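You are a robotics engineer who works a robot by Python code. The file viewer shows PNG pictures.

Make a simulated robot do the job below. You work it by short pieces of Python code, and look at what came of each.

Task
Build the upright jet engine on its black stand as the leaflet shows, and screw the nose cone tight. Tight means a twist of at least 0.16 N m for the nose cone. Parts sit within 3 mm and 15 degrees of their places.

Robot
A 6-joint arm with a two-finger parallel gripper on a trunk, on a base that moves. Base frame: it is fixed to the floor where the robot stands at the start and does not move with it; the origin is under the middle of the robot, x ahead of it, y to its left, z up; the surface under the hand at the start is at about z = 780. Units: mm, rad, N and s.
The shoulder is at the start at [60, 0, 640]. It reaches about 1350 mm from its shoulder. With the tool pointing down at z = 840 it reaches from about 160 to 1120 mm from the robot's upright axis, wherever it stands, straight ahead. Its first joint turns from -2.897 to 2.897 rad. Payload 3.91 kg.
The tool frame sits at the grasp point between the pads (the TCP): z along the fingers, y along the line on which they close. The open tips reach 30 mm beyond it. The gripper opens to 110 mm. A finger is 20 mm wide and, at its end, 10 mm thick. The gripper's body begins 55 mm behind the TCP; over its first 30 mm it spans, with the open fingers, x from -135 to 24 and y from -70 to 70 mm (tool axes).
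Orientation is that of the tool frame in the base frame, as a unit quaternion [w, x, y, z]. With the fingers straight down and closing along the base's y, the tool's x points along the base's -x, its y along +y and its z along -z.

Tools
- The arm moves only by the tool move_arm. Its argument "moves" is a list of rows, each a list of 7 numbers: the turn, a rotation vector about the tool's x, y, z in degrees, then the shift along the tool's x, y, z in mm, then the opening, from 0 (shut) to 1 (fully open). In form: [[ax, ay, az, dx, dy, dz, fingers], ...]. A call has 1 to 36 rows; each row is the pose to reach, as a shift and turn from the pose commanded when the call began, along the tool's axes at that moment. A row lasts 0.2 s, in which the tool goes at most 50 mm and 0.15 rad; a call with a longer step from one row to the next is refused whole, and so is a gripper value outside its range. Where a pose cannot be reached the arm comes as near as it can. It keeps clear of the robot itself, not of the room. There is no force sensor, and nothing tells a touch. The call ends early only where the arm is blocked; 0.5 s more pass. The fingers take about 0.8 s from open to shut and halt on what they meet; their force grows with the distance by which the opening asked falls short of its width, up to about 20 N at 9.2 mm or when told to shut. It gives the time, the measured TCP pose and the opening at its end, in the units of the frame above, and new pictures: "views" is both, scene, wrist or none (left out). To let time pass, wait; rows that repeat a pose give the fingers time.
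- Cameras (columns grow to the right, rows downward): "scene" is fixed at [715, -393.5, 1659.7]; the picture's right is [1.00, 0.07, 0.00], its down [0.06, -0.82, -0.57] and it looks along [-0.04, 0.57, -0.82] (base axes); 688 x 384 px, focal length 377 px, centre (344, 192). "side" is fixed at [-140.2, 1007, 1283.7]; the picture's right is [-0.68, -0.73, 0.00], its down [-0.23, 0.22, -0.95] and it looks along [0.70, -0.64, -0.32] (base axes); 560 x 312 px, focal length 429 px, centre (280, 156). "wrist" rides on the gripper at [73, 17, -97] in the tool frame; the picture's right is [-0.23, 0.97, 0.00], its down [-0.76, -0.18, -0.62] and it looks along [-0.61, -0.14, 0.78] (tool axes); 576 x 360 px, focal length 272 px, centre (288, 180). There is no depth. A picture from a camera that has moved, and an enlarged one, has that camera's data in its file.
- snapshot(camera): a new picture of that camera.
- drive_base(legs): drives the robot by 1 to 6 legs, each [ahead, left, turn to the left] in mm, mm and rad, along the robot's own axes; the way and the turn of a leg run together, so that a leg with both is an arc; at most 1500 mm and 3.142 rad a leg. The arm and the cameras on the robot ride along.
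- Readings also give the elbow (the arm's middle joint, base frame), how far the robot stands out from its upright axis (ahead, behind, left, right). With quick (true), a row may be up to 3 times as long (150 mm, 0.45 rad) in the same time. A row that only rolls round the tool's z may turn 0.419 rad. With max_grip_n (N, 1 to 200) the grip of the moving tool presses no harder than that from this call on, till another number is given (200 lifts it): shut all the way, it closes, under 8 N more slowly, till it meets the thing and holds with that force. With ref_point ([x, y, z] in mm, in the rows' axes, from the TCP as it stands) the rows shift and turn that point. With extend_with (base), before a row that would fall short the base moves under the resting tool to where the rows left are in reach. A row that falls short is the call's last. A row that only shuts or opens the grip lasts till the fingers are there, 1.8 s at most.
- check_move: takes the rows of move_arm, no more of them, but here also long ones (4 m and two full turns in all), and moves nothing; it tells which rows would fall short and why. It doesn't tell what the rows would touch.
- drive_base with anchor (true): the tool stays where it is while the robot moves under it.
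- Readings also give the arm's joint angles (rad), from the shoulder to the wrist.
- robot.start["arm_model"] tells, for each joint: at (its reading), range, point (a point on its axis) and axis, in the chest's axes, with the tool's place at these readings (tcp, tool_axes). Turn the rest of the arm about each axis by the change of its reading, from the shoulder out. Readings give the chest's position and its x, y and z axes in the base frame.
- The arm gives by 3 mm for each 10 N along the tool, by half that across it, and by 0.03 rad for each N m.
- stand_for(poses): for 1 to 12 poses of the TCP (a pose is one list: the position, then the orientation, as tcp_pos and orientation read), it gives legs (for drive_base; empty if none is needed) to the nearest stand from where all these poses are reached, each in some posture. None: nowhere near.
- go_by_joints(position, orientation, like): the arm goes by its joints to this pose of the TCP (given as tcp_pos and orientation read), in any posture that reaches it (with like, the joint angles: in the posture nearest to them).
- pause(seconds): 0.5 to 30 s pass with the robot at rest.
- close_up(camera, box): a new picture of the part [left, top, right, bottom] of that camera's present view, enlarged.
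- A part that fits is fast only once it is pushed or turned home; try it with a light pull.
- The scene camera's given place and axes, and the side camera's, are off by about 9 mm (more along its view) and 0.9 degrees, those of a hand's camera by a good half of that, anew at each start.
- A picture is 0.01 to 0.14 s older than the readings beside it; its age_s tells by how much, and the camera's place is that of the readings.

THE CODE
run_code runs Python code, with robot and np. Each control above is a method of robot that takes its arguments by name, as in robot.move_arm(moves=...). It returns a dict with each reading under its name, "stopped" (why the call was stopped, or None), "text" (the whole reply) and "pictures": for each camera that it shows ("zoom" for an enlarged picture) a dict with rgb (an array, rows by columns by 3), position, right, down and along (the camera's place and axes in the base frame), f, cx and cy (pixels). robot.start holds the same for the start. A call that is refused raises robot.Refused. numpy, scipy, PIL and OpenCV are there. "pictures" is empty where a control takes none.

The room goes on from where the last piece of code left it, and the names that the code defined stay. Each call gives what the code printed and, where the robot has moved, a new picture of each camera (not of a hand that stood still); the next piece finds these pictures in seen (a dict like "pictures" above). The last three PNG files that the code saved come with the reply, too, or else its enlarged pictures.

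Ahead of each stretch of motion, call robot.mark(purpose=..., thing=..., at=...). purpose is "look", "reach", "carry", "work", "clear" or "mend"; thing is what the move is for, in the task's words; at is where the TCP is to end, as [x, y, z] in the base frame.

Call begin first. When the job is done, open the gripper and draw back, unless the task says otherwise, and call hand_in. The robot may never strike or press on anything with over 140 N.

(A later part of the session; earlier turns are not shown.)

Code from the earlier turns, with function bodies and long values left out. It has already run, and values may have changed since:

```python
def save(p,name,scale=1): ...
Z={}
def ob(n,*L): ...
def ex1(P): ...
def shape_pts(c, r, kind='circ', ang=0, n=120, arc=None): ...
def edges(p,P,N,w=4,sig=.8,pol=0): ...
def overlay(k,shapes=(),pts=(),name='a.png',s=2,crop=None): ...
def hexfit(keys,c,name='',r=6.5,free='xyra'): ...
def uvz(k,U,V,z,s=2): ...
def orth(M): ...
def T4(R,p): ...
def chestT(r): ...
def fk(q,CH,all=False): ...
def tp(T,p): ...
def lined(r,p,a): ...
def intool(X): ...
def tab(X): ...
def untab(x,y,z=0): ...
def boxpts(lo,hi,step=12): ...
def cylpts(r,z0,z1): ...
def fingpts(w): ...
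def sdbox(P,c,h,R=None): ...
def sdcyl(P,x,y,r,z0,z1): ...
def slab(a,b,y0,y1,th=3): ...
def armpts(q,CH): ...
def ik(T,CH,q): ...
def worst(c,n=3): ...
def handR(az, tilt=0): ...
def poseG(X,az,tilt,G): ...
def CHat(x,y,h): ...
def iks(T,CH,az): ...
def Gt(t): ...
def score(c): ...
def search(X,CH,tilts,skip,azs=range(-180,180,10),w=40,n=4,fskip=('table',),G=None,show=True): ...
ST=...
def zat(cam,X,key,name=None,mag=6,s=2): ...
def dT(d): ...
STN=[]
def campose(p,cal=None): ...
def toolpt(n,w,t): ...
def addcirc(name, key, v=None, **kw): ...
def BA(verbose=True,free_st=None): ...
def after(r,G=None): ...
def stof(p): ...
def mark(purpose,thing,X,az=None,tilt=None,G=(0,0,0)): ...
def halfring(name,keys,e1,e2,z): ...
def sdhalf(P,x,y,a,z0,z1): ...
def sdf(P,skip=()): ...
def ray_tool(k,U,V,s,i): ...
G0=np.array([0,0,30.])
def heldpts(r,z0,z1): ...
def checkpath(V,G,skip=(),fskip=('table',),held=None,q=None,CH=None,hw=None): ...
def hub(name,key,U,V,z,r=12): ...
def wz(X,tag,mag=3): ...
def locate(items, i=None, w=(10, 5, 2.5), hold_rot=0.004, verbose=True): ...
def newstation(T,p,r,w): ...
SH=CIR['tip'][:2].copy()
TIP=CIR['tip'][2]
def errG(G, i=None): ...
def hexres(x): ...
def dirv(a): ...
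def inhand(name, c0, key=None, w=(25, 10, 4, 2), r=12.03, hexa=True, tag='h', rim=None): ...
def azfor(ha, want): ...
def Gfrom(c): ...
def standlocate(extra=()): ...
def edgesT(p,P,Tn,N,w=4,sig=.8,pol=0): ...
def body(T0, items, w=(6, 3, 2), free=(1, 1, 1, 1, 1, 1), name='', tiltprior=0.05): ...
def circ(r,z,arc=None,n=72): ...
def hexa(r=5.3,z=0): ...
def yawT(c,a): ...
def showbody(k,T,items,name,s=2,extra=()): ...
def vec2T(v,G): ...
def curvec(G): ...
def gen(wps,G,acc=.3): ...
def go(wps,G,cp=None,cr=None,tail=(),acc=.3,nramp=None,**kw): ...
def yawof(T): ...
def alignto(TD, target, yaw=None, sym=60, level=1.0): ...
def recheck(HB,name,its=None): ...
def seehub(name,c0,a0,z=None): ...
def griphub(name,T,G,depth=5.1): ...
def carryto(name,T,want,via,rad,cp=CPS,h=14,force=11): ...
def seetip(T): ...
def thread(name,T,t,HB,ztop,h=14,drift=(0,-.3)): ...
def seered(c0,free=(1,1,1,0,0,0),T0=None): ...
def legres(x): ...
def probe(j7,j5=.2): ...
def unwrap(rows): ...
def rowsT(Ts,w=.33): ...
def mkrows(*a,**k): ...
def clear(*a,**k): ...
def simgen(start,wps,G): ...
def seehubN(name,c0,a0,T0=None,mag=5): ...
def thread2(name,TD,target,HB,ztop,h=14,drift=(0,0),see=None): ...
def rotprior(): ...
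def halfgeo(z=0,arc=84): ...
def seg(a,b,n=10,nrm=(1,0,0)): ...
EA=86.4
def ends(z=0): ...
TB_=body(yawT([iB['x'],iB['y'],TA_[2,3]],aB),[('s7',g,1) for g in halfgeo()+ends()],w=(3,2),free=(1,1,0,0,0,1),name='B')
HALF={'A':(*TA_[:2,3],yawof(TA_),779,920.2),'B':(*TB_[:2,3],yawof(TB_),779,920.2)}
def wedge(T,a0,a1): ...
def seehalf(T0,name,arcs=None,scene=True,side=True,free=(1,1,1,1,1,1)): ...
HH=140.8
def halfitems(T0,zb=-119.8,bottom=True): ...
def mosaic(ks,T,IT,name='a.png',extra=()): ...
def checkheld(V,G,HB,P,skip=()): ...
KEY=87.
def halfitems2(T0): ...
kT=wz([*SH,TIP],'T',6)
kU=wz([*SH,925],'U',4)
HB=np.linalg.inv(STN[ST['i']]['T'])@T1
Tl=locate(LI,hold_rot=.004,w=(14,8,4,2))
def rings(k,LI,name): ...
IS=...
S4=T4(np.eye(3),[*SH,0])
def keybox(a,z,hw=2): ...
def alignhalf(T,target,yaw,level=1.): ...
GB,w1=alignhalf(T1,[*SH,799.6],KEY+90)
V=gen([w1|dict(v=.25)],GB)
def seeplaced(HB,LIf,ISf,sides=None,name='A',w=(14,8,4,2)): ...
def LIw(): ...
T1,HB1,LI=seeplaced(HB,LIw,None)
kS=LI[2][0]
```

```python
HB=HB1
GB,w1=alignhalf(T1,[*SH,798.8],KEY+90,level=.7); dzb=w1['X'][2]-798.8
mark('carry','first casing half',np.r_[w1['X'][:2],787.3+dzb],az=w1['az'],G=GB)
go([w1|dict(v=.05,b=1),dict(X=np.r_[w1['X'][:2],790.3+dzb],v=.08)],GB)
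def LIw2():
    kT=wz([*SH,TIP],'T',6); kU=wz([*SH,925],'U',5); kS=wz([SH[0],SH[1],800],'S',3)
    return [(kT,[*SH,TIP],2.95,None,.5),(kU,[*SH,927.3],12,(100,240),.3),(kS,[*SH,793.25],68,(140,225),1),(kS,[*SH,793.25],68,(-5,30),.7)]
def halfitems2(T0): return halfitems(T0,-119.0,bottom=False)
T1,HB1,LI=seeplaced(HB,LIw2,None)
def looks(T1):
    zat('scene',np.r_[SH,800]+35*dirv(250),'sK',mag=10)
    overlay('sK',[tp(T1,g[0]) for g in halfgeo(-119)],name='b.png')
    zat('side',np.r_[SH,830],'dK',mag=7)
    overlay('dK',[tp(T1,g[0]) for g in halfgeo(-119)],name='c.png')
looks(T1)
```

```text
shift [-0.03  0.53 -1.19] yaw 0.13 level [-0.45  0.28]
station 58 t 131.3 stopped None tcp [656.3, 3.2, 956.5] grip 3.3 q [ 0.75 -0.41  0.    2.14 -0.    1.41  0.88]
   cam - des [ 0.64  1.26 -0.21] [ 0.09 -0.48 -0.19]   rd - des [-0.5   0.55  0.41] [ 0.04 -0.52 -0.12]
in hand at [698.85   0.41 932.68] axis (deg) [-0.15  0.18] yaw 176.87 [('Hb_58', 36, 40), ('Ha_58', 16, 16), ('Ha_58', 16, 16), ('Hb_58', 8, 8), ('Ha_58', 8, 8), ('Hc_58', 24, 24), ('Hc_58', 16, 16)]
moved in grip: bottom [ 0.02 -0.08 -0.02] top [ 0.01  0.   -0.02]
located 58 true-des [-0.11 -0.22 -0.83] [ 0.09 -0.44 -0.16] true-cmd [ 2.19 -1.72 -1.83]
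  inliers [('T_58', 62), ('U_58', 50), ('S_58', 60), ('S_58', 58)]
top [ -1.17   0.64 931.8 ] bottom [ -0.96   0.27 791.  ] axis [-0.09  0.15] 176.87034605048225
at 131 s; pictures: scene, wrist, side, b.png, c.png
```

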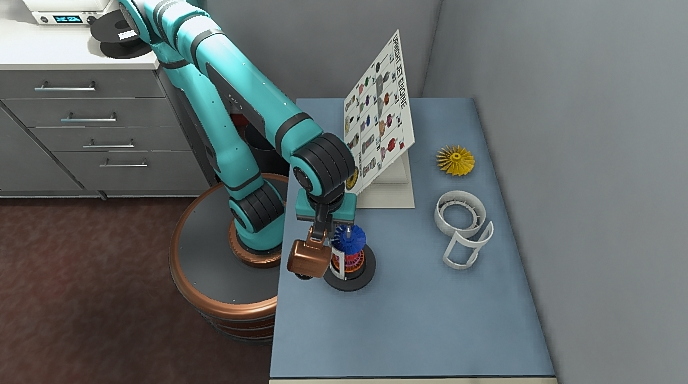

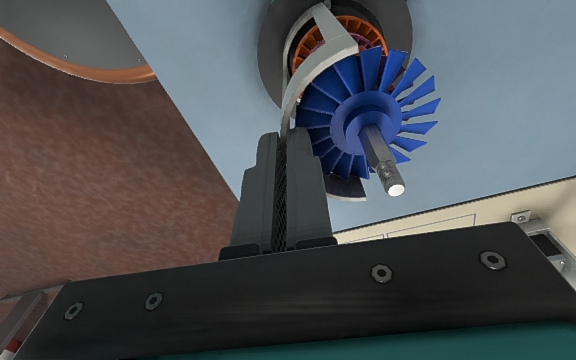

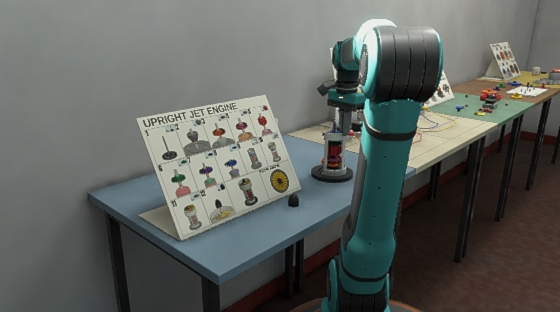

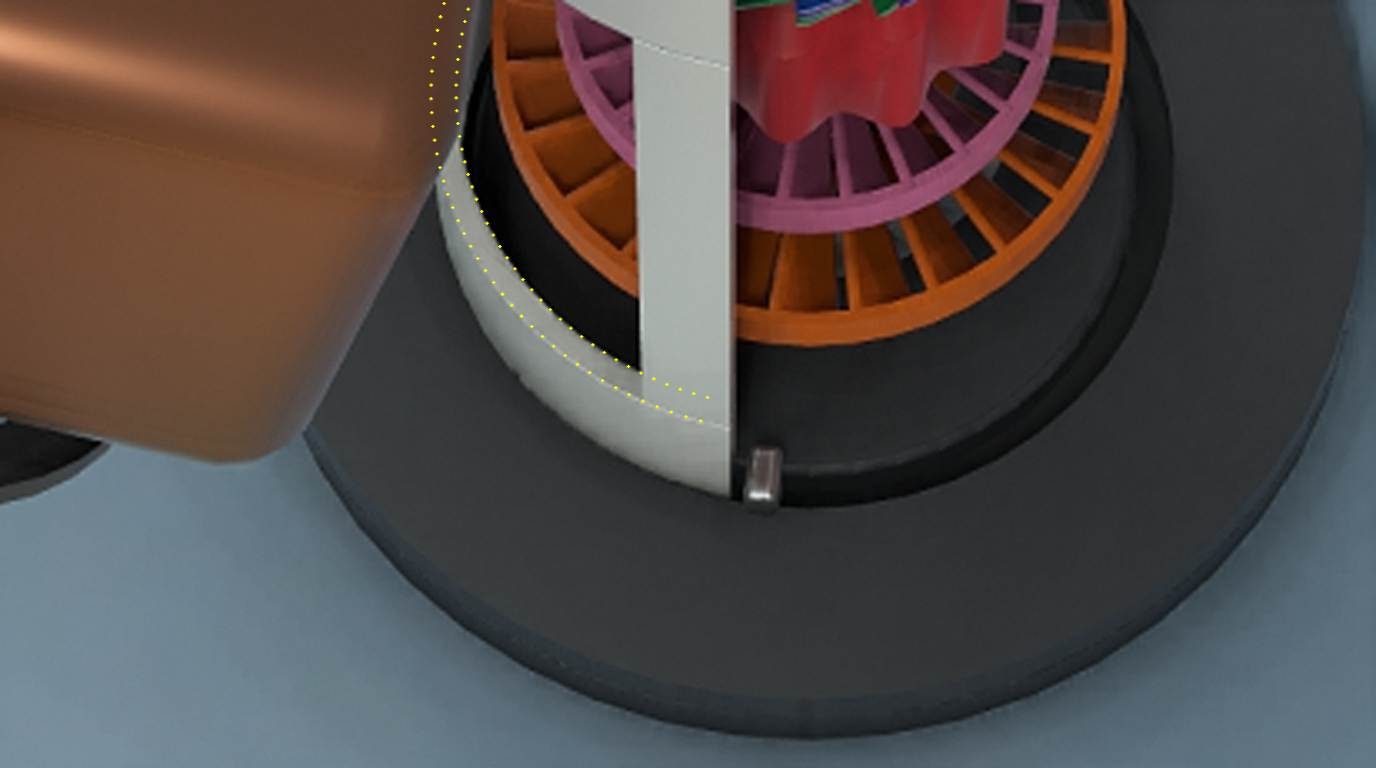

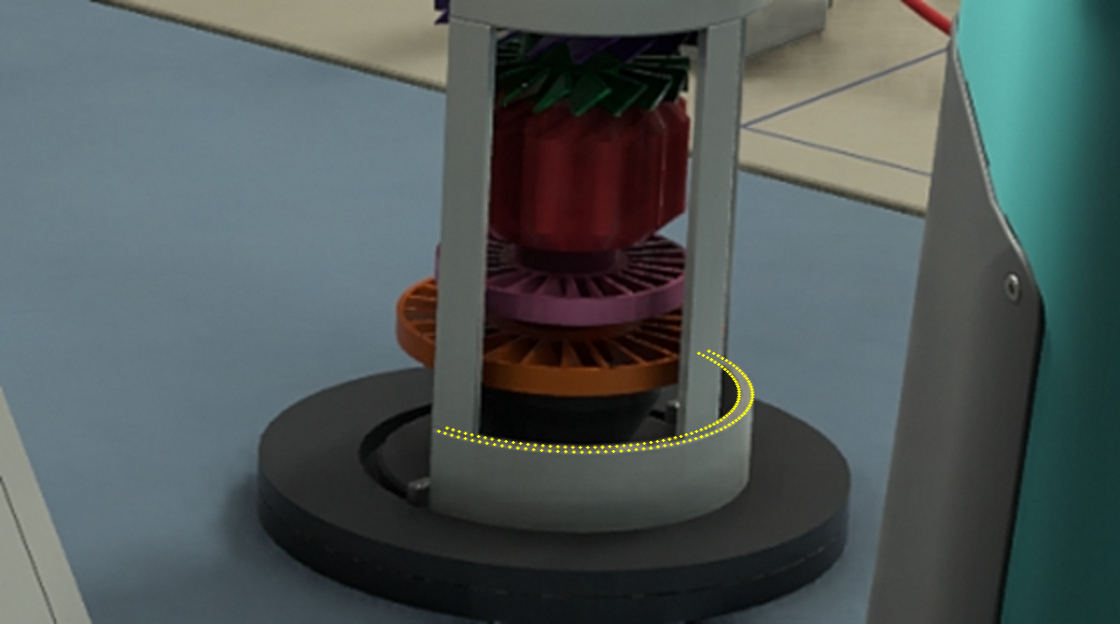

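```python
X=tp(ST['des'],GB)
go([dict(X=X+[.75,-.3,-1.2],v=.03,b=.5),dict(X=X+[.85,-.35,-5.2],v=.05)],GB)
T1,HB1,LI=seeplaced(HB,LIw2,None); looks(T1)
k=wz(tp(T1,[36,0,-5]),'F',4); save(Z[k],'a.png',2)
```

```text
station 59 t 132.2 stopped None tcp [657.5, 3.6, 952.3] grip 3.3 q [ 0.75 -0.41  0.    2.15 -0.    1.4   0.88]
   cam - des [-0.7   2.12  1.3 ] [ 0.16 -0.48 -0.19]   rd - des [-0.15  1.3   1.41] [ 0.2  -0.52 -0.2 ]
in hand at [699.71   0.09 927.49] axis (deg) [-0.16  0.06] yaw 176.85 [('Hb_59', 39, 40), ('Ha_59', 16, 16), ('Ha_59', 16, 16), ('Hb_59', 8, 8), ('Ha_59', 8, 8), ('Hc_59', 24, 24), ('Hc_59', 16, 16)]
moved in grip: bottom [ 0.04 -0.04 -0.  ] top [ 0.02  0.02 -0.  ]
located 59 true-des [-0.54 -0.03  0.86] [ 0.19 -0.47 -0.2 ] true-cmd [ 1.76 -1.53 -0.14]
  inliers [('T_59', 66), ('U_59', 57), ('S_59', 61), ('S_59', 57)]
top [ -0.72   0.51 928.32] bottom [ -0.42   0.39 787.53] axis [-0.13  0.05] 176.84527632162647
at 132 s; pictures: scene, wrist, side, b.png, c.png, a.png
```

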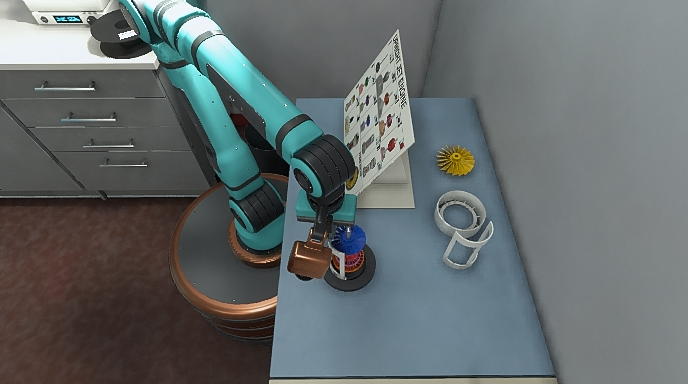

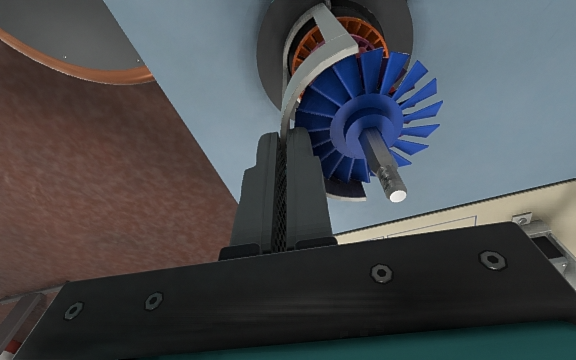

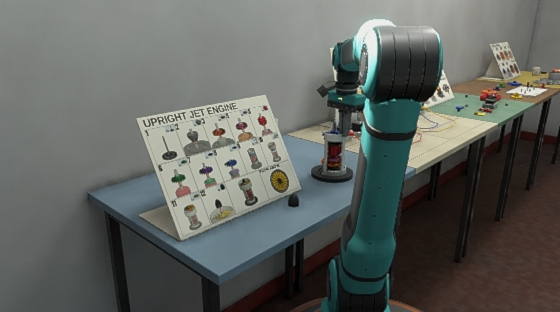

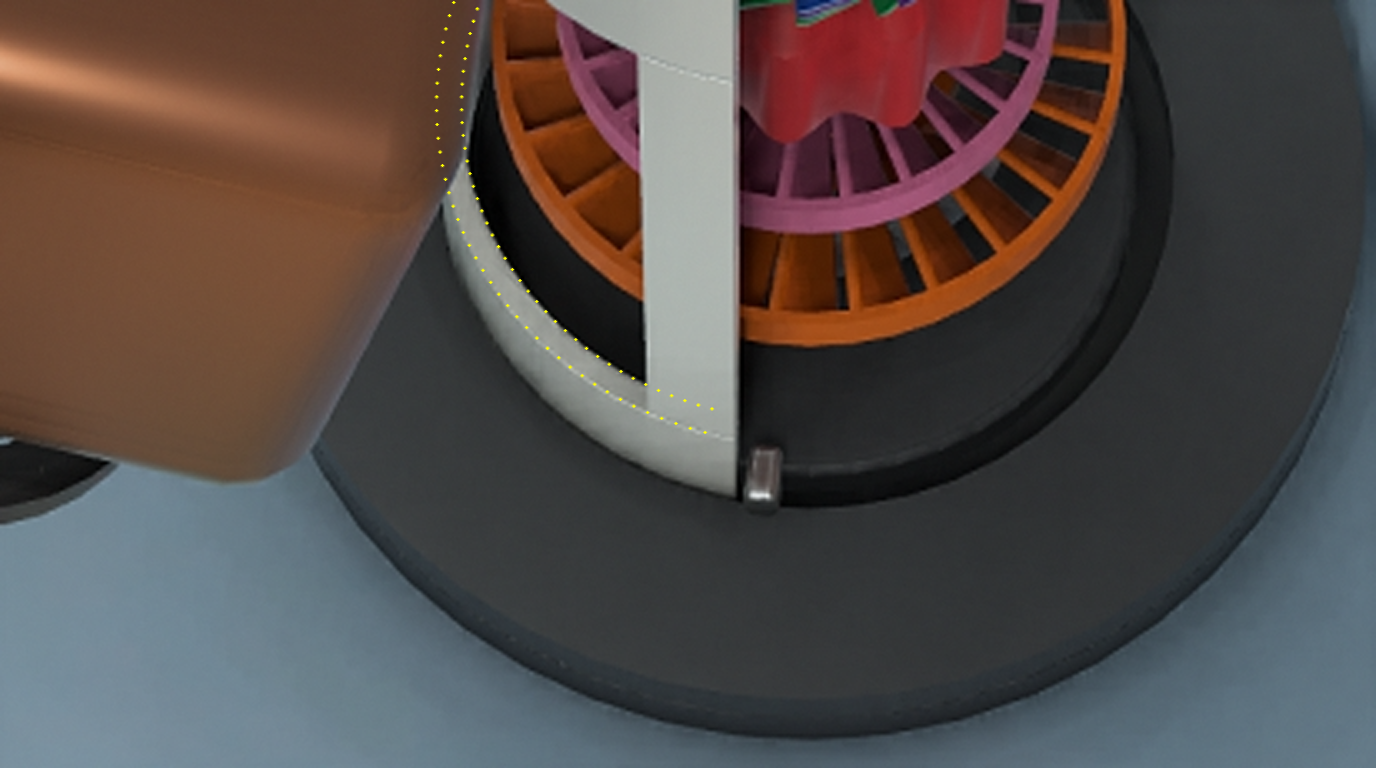

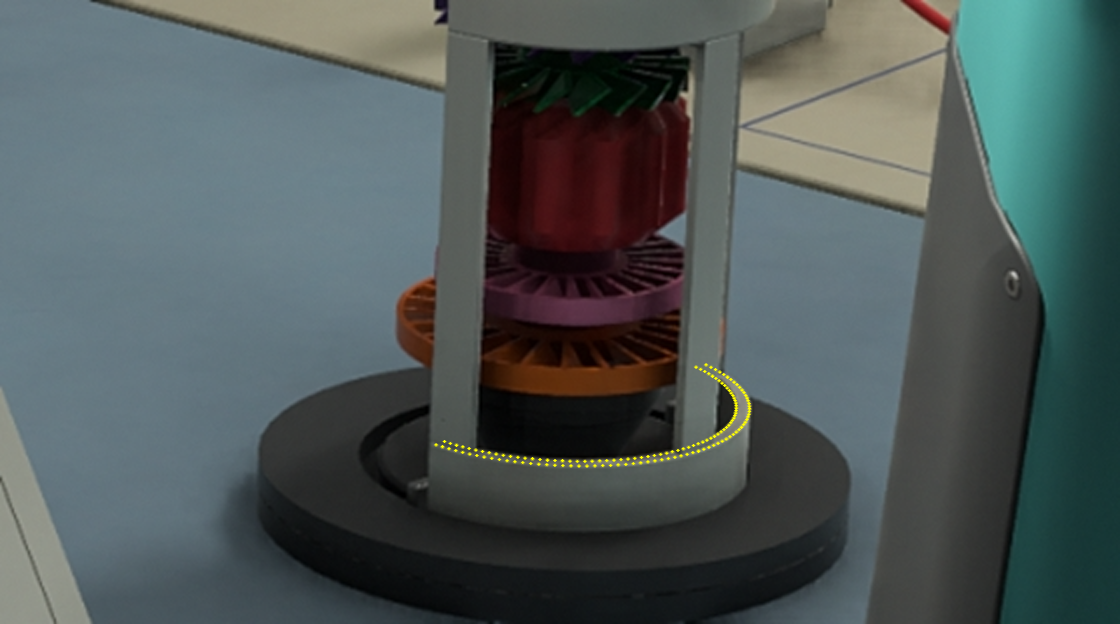

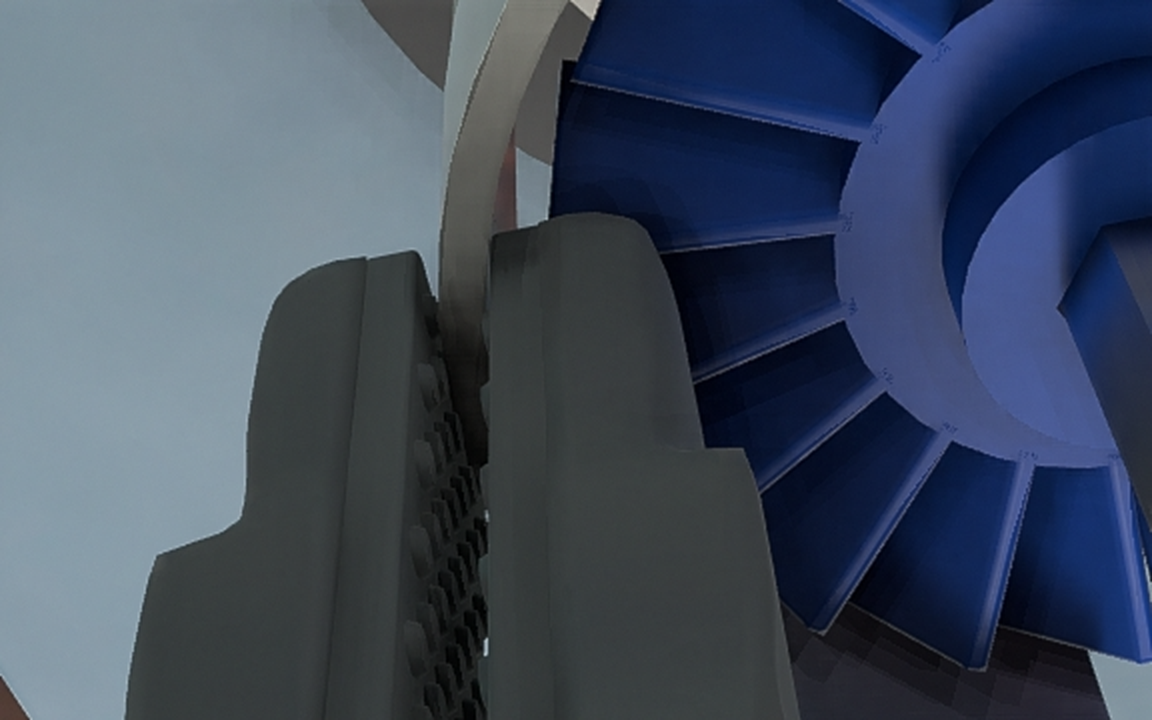

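```python
TAs=T1.copy(); HALF['A']=(SH[0],SH[1],177.,787,928.3)
gB=tp(TB_,[42.1,0,0]); azB=yawof(TB_)-90; print(gB,azB)
X=tp(ST['des'],G0)
WP=[dict(X=X+[0,0,72],b=25,v=.7),dict(X=[760,3,995],b=30),dict(X=[gB[0]-30,gB[1],975],az=azB,w=24,rx=0,ry=0,b=40),dict(X=gB+[0,0,6],v=.5)]
w_save=ST['w']; ST['w']=14
V=gen(WP,G0); checkpath(V[1:],G0); ST['w']=w_save
print(V[:,:6].round(1))
```

```text
[987.02  11.21 920.16] -158.88959506241395
16 rows; least clearance [('fing-B', 11, 15), ('fing-shaft', 15, 0), ('fing-A', 29, 0), ('fing-b2', 33, 0), ('fing-b1', 37, 0), ('arm-table', 38, 15)] end q [ 0.38  0.08  0.    1.7  -0.    1.37  2.4 ]
[[ 657.5    2.1  932.5  -92.9    0.    14. ]
 [ 657.5    2.1  957.6  -92.9    0.    14. ]
 [ 667.3    2.1  989.6  -92.9    0.    14. ]
 [ 708.8    2.5  993.9  -92.9    0.    14. ]
 [ 751.7    3.   994.5  -93.7    0.    14.1]
 [ 782.8    3.9  992.7 -100.5    0.    15.2]
 [ 804.8    4.9  990.5 -107.9    0.    16.3]
 [ 826.7    5.8  988.2 -115.2    0.    17.4]
 [ 848.7    6.7  986.  -122.6    0.    18.5]
 [ 870.7    7.6  983.8 -130.     0.    19.6]
 [ 892.7    8.5  981.5 -137.3    0.    20.7]
 [ 914.7    9.4  979.3 -144.7    0.    21.9]
 [ 936.4   10.4  977.1 -152.     0.    23. ]
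 [ 959.8   11.1  964.5 -157.6    0.    23.8]
 [ 975.5   11.2  944.8 -158.9    0.    24. ]
 [ 983.8   11.2  931.4 -158.9    0.    24. ]
 [ 987.    11.2  926.2 -158.9    0.    24. ]]
at 132 s; pictures: none, as the robot has not moved
```

```python
mark('clear','first casing half',X+[0,0,2],G=G0)
go([dict(dX=[0,0,1.8],v=.05)],G0,tail=[14])
X=tp(ST['des'],G0); WP[0]['X']=X+[0,0,72]
mark('reach','second casing half',gB+[0,0,6],az=azB,G=G0)
go(WP,G0)
rotprior(); save(ST['p'],'w.png',2)
k=wz(tp(TB_,[25,0,-10]),'B',1.6); overlay(k,[tp(TB_,g[0]) for g in halfgeo(0)+ends(0)+halfgeo(-HH)],name='a.png')
zat('scene',[700,0,860],'sA',mag=4.5); overlay('sA',[tp(TAs,g[0]) for g in halfgeo(0)+ends(0)],name='c.png')
```

```text
station 60 t 132.9 stopped None tcp [657.5, 3.4, 952.2] grip 14.4 q [ 0.75 -0.41  0.    2.15 -0.    1.4   0.88]
   cam - des [-0.7   1.97 -0.61] [ 0.18 -0.42 -0.19]   rd - des [-0.15  1.1  -0.49] [ 0.2  -0.52 -0.2 ]
station 61 t 137.3 stopped None tcp [986.7, 13.1, 956.7] grip 23.5 q [0.38 0.07 0.   1.71 0.   1.36 2.4 ]
   cam - des [-0.17  1.95 -0.04] [ 0.01 -0.45  0.09]   rd - des [-0.32  1.89  0.54] [-0.16 -0.38  0.09]
at 137 s; pictures: scene, wrist, side, w.png, a.png, c.png
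```

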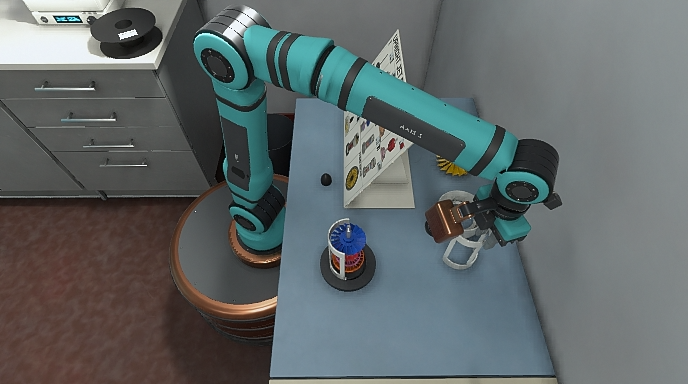

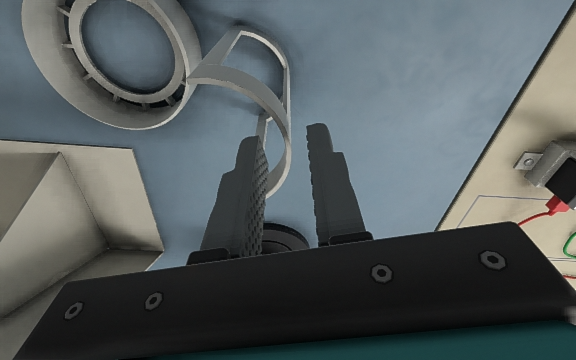

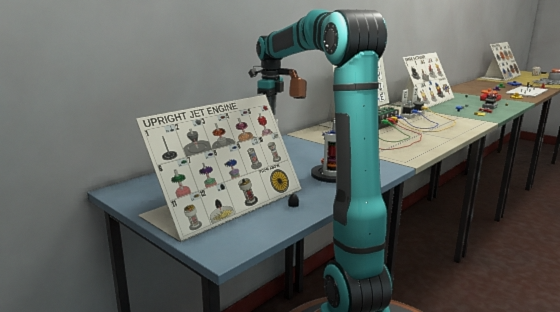

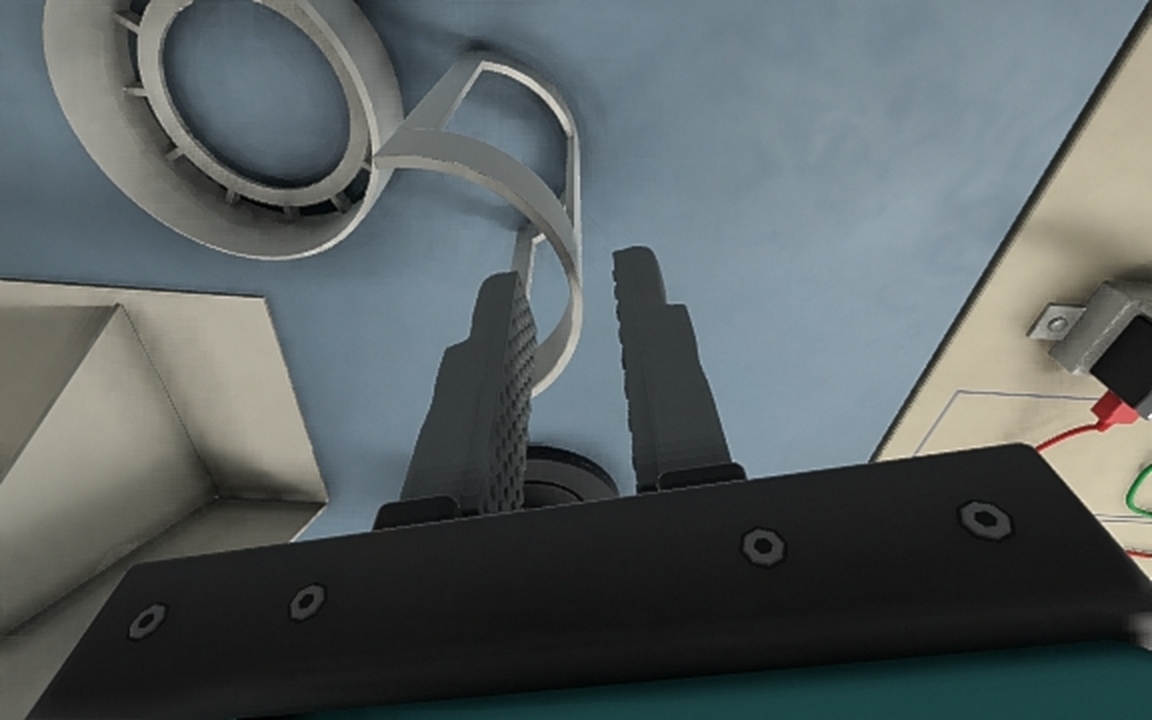

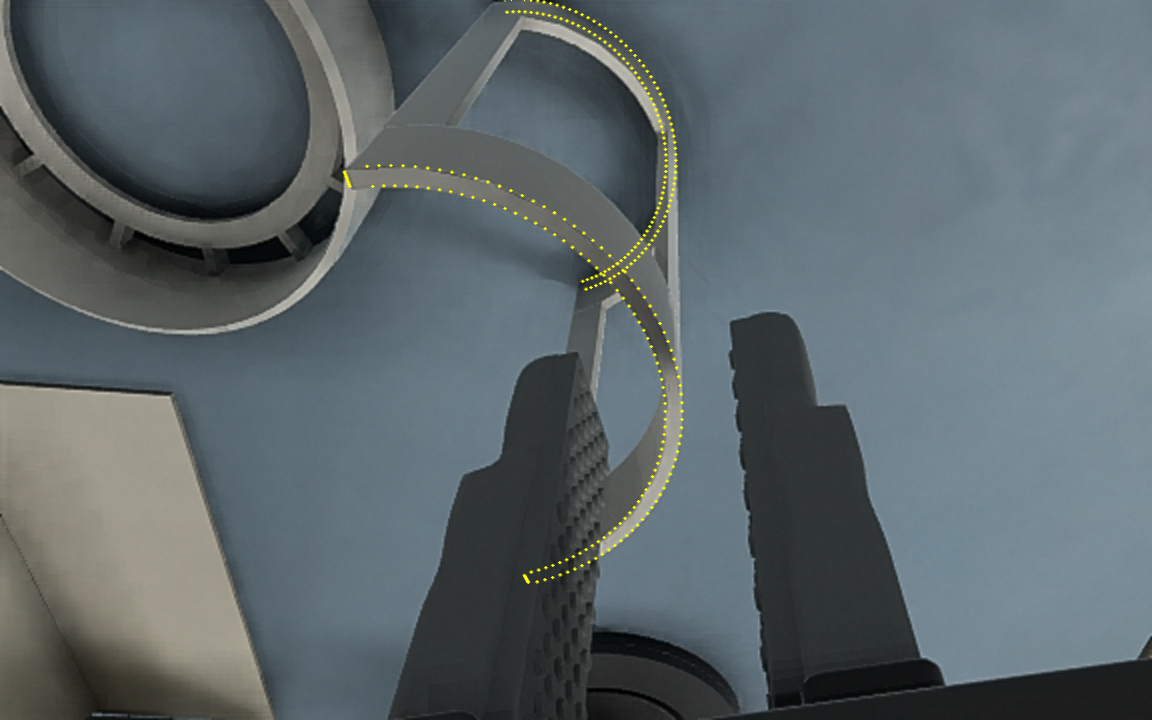

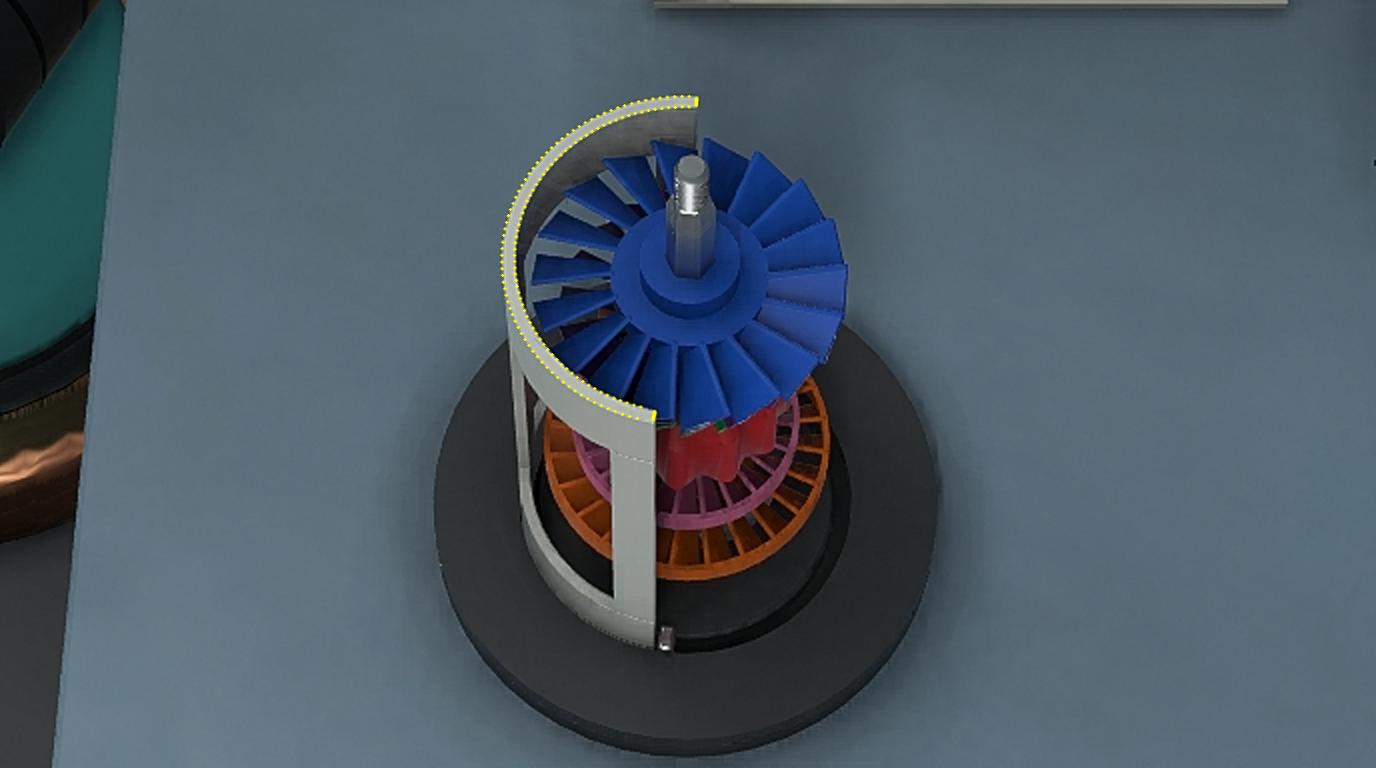

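```python
T0=TB_
b=wz(tp(T0,[28,22,0]),'Hb',2.4); a=wz(tp(T0,[35,-18,0]),'Ha',3.2); c=wz(tp(T0,[28,15,-130]),'Hc',4)
IT=[(b,circ(41,0,(15,84),40),1),(a,circ(41,0,(-50,-15),20),1),(a,circ(44,0,(-52,-10),20),1),(b,ends(0)[0],1.5),
    (c,circ(41,-119,(14,64),24),1),(c,circ(44,-119,(14,64),24),1),(c,seg(44*dirv(EA)+[0,0,-135],44*dirv(EA)+[0,0,-60],16,dirv(EA+90)),1),(c,seg(41*dirv(-EA)+[0,0,-138],41*dirv(-EA)+[0,0,-100],12,dirv(-EA-90)),1)]
TB=body(T0,IT,w=(8,5,3,2),name='B'); Tl=STN[ST['i']]['T']; print(TB[:3,3]-T0[:3,3],tp(np.linalg.inv(Tl),tp(TB,[42.1,0,0])),yawof(TB)-90,ST['az'],yawT(Tl) )
mosaic((a,b,c),TB,IT)
kfc=wz([985,151,800],'fc',2.4); save(Z[kfc],'b.png',2); kfc2=wz([985,151,800],'fc2',3.5)
```

```text
B at [971.58  50.46 920.09] axis (deg) [0.03 0.05] yaw -68.63 [('Hb_61', 40, 40), ('Ha_61', 6, 20), ('Ha_61', 19, 20), ('Hb_61', 1, 8), ('Hc_61', 24, 24), ('Hc_61', 16, 24), ('Hc_61', 16, 16), ('Hc_61', 0, 0)]
Traceback (most recent call last):
  File "code98", line 5, in <module>
    TB=body(T0,IT,w=(8,5,3,2),name='B'); Tl=STN[ST['i']]['T']; print(TB[:3,3]-T0[:3,3],tp(np.linalg.inv(Tl),tp(TB,[42.1,0,0])),yawof(TB)-90,ST['az'],yawT(Tl) )
                                                                                                                                                     ~~~~^^^^
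TypeError: yawT() missing 1 required positional argument: 'a'
at 137 s; pictures: 364_zoom.png, 365_zoom.png, 366_zoom.png
```

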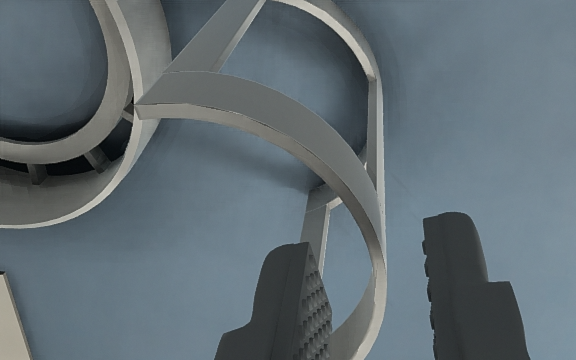

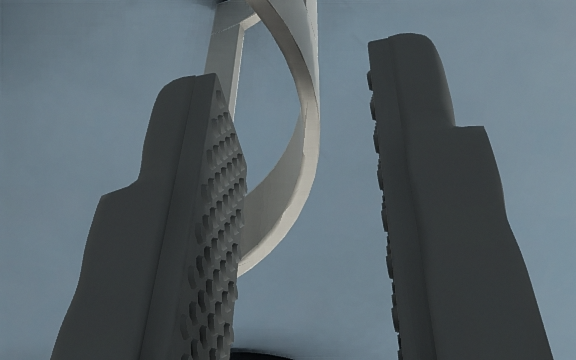

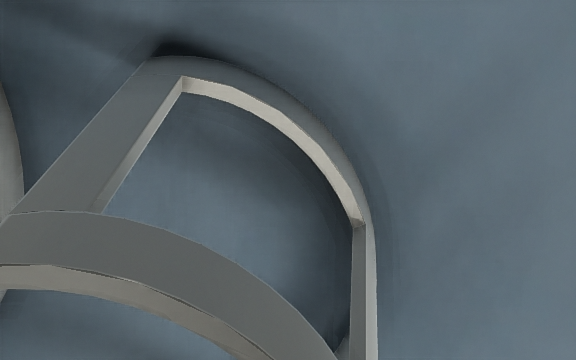

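```python
Tl=STN[ST['i']]['T']; print(TB[:3,3]-T0[:3,3],tp(np.linalg.inv(Tl),tp(TB,[42.1,0,0])),yawof(TB)-90,ST['az'],yawof(Tl)-180)
IT2=IT+[(b,seg(41*dirv(-EA)+[0,0,-138],41*dirv(-EA)+[0,0,-95],12,dirv(-EA-90)),1),(b,seg(41*dirv(EA)+[0,0,-15],41*dirv(EA)+[0,0,-1],6,dirv(EA+90)),0.01)]
TB=body(TB,IT2,w=(5,3,2),name='B'); print(tp(np.linalg.inv(Tl),tp(TB,[42.1,0,0])))
mosaic((a,b,c),TB,IT2)
kfc=wz([985,151,800],'fc',2.4); save(Z[kfc],'b.png',2); kfc2=wz([985,151,800],'fc2',3.5)
zat('scene',TB[:3,3]+[0,0,-70],'sB',mag=5.5); overlay('sB',[tp(TB,g[0]) for g in halfgeo(0)+ends(0)+halfgeo(-140.8)],name='c.png')
```

```text
[-0.28 -0.03 -0.07] [-0.3  -0.21 36.05] -158.63320789414405 -158.88959506241395 -158.7955598388528
B at [971.57  50.46 920.08] axis (deg) [0.02 0.03] yaw -68.68 [('Hb_61', 40, 40), ('Ha_61', 6, 20), ('Ha_61', 20, 20), ('Hb_61', 2, 8), ('Hc_61', 24, 24), ('Hc_61', 17, 24), ('Hc_61', 16, 16), ('Hc_61', 0, 0), ('Hb_61', 12, 12), ('Hb_61', 1, 3)]
[-0.34 -0.21 36.07]
at 137 s; pictures: a.png, b.png, c.png
```

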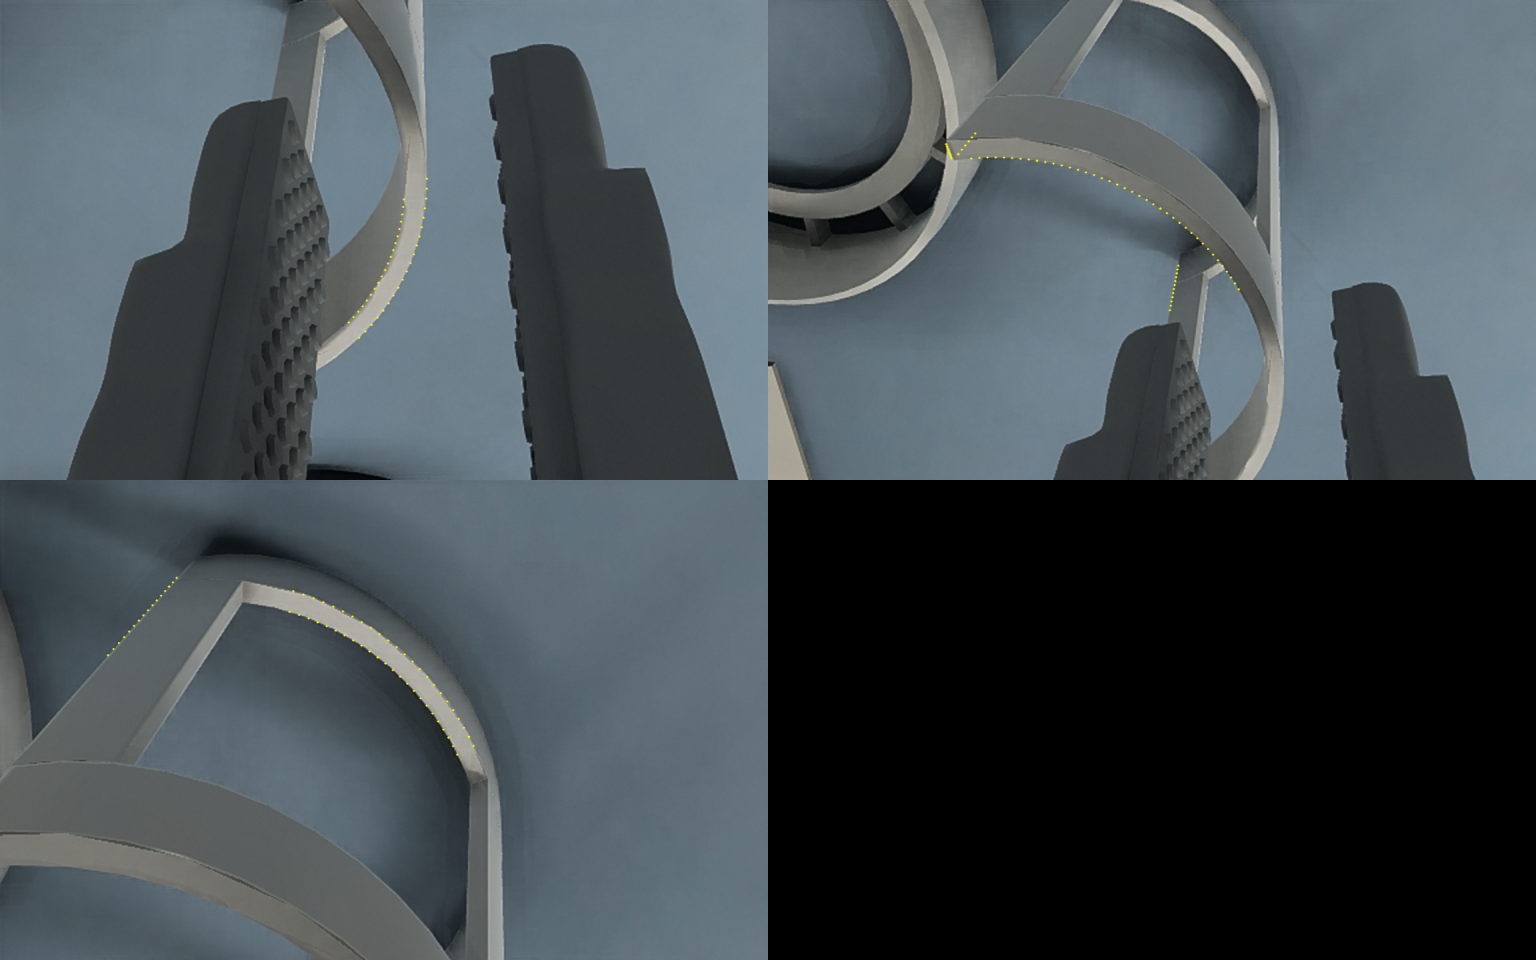

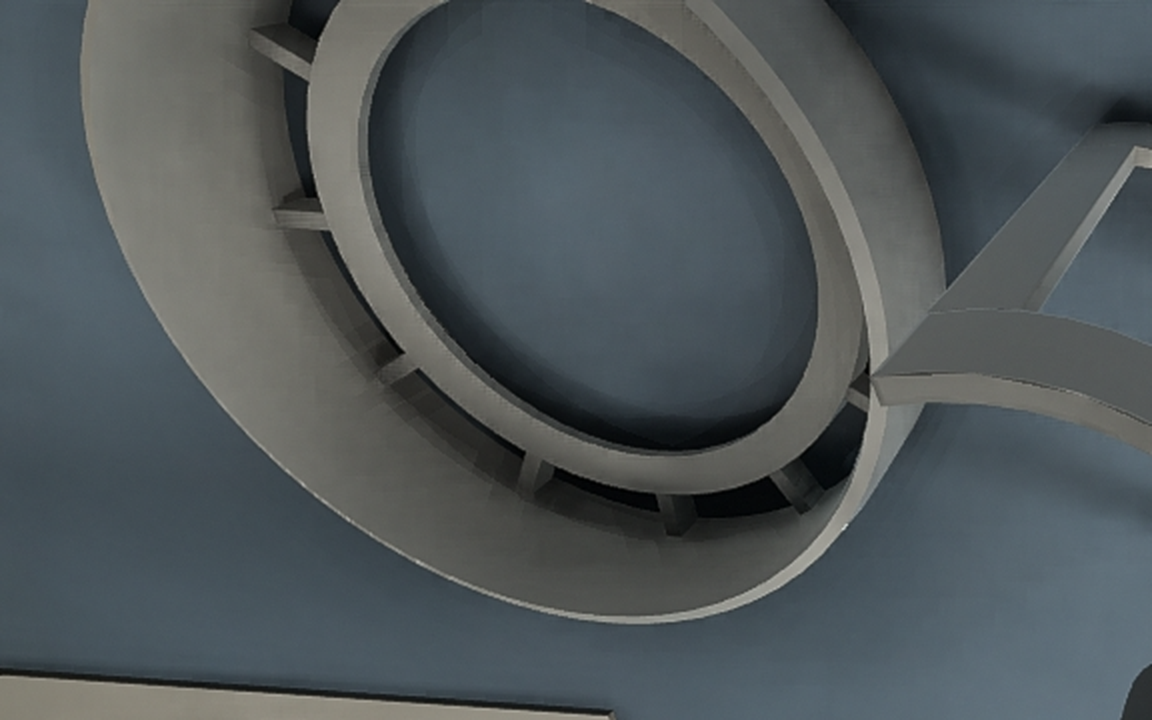

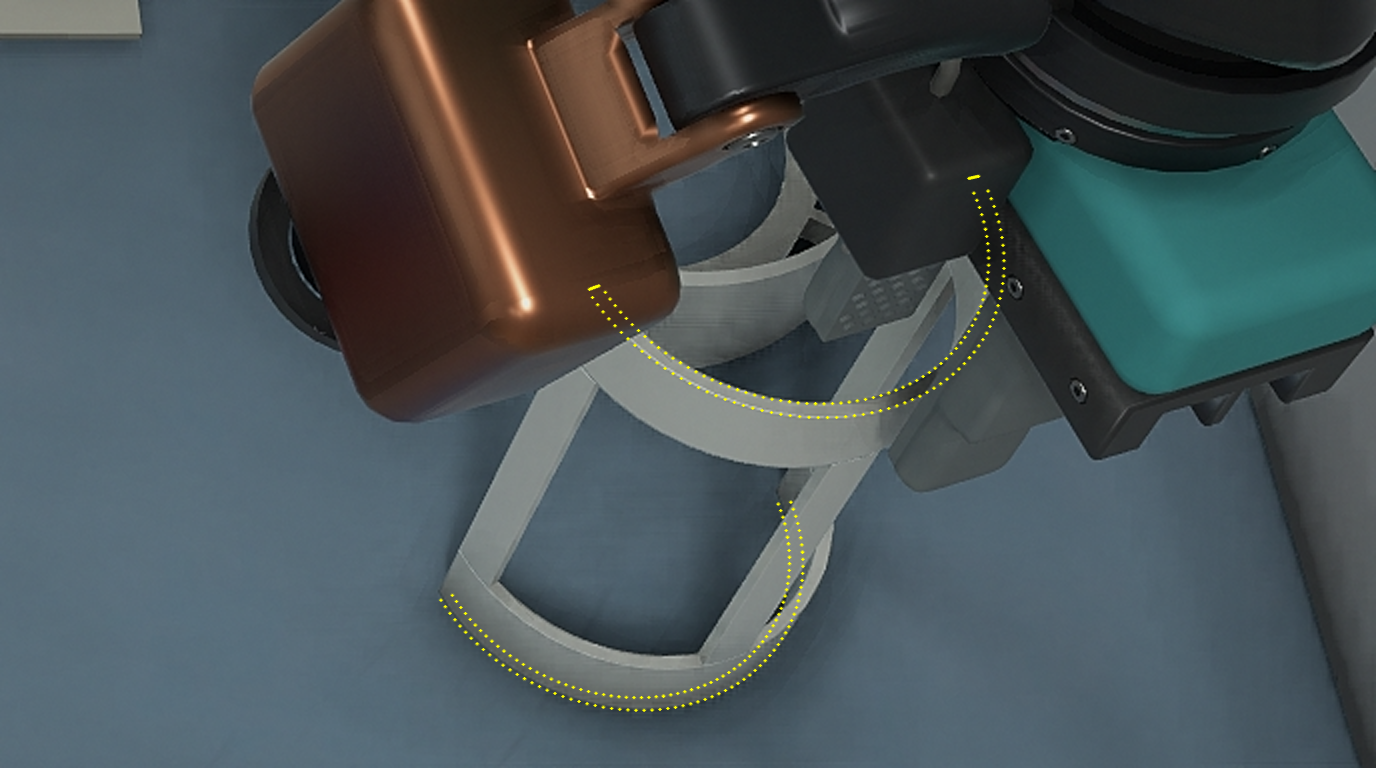

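```python
d=tp(TB,[42.1,0,0])+[0,0,-6.4]-tp(Tl,G0); print(d)
mark('reach','second casing half',tp(TB,[42.1,0,-6.4]),G=G0)
go([dict(dX=d,w=13,az=ST['az']+.1,v=.18)],G0)
go([],G0,tail=[0],max_grip_n=20); rotprior()
def itemsB(T0,far=True):
    b=wz(tp(T0,[28,22,0]),'Hb',2.4); c=wz(tp(T0,[28,15,-130]),'Hc',4); a=wz(tp(T0,[10,-35,-110]),'Ha',6)
    IT=[(b,circ(41,0,(18,84),40),1),(b,ends(0)[0],1.),(b,circ(44,-21.8,(25,66),20),.5),
    (c,circ(41,-119,(14,64),24),1),(c,circ(44,-119,(14,64),24),1),(c,seg(44*dirv(EA)+[0,0,-135],44*dirv(EA)+[0,0,-60],16,dirv(EA+90)),1),(b,seg(44*dirv(EA)+[0,0,-40],44*dirv(EA)+[0,0,-3],10,dirv(EA+90)),1)]
    if far: IT+=[(a,seg(41*dirv(-EA)+[0,0,-138],41*dirv(-EA)+[0,0,-100],12,dirv(-EA-90)),1),(a,circ(44,-119,(-66,-52),8),1)]
    return IT,(a,b,c)
IT,kk=itemsB(TB); TB2=body(TB,IT,w=(8,5,3,2),name='B'); Tl=STN[ST['i']]['T']; print(tp(np.linalg.inv(Tl),tp(TB2,[42.1,0,0])))
mosaic(kk,TB2,IT); kfc3=wz([985,151,800],'fc',2.4)
```

```text
[ -0.35   0.07 -12.47]
station 62 t 138.7 stopped None tcp [986.2, 12.7, 944.2] grip 12.6 q [0.38 0.07 0.   1.73 0.   1.34 2.4 ]
   cam - des [-0.12  0.67  2.04] [ 0.13 -0.27  0.01]   rd - des [-0.46  1.42  0.51] [ 0.18 -0.32 -0.01]
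station 63 t 139.3 stopped None tcp [986.1, 12.8, 944.6] grip 3.2 q [0.38 0.07 0.   1.72 0.   1.34 2.39]
   cam - des [-0.22  0.74  2.51] [ 0.18 -0.21  0.01]   rd - des [-0.56  1.52  0.91] [ 0.18 -0.32 -0.01]
B at [971.5   50.58 919.01] axis (deg) [-0.03 -0.09] yaw -69.05 [('Hb_63', 36, 40), ('Hb_63', 8, 8), ('Hb_63', 11, 20), ('Hc_63', 24, 24), ('Hc_63', 14, 24), ('Hc_63', 16, 16), ('Hb_63', 5, 10), ('Ha_63', 12, 12), ('Ha_63', 1, 1)]
[-0.24  0.   24.74]
at 139 s; pictures: scene, wrist, side, a.png
```

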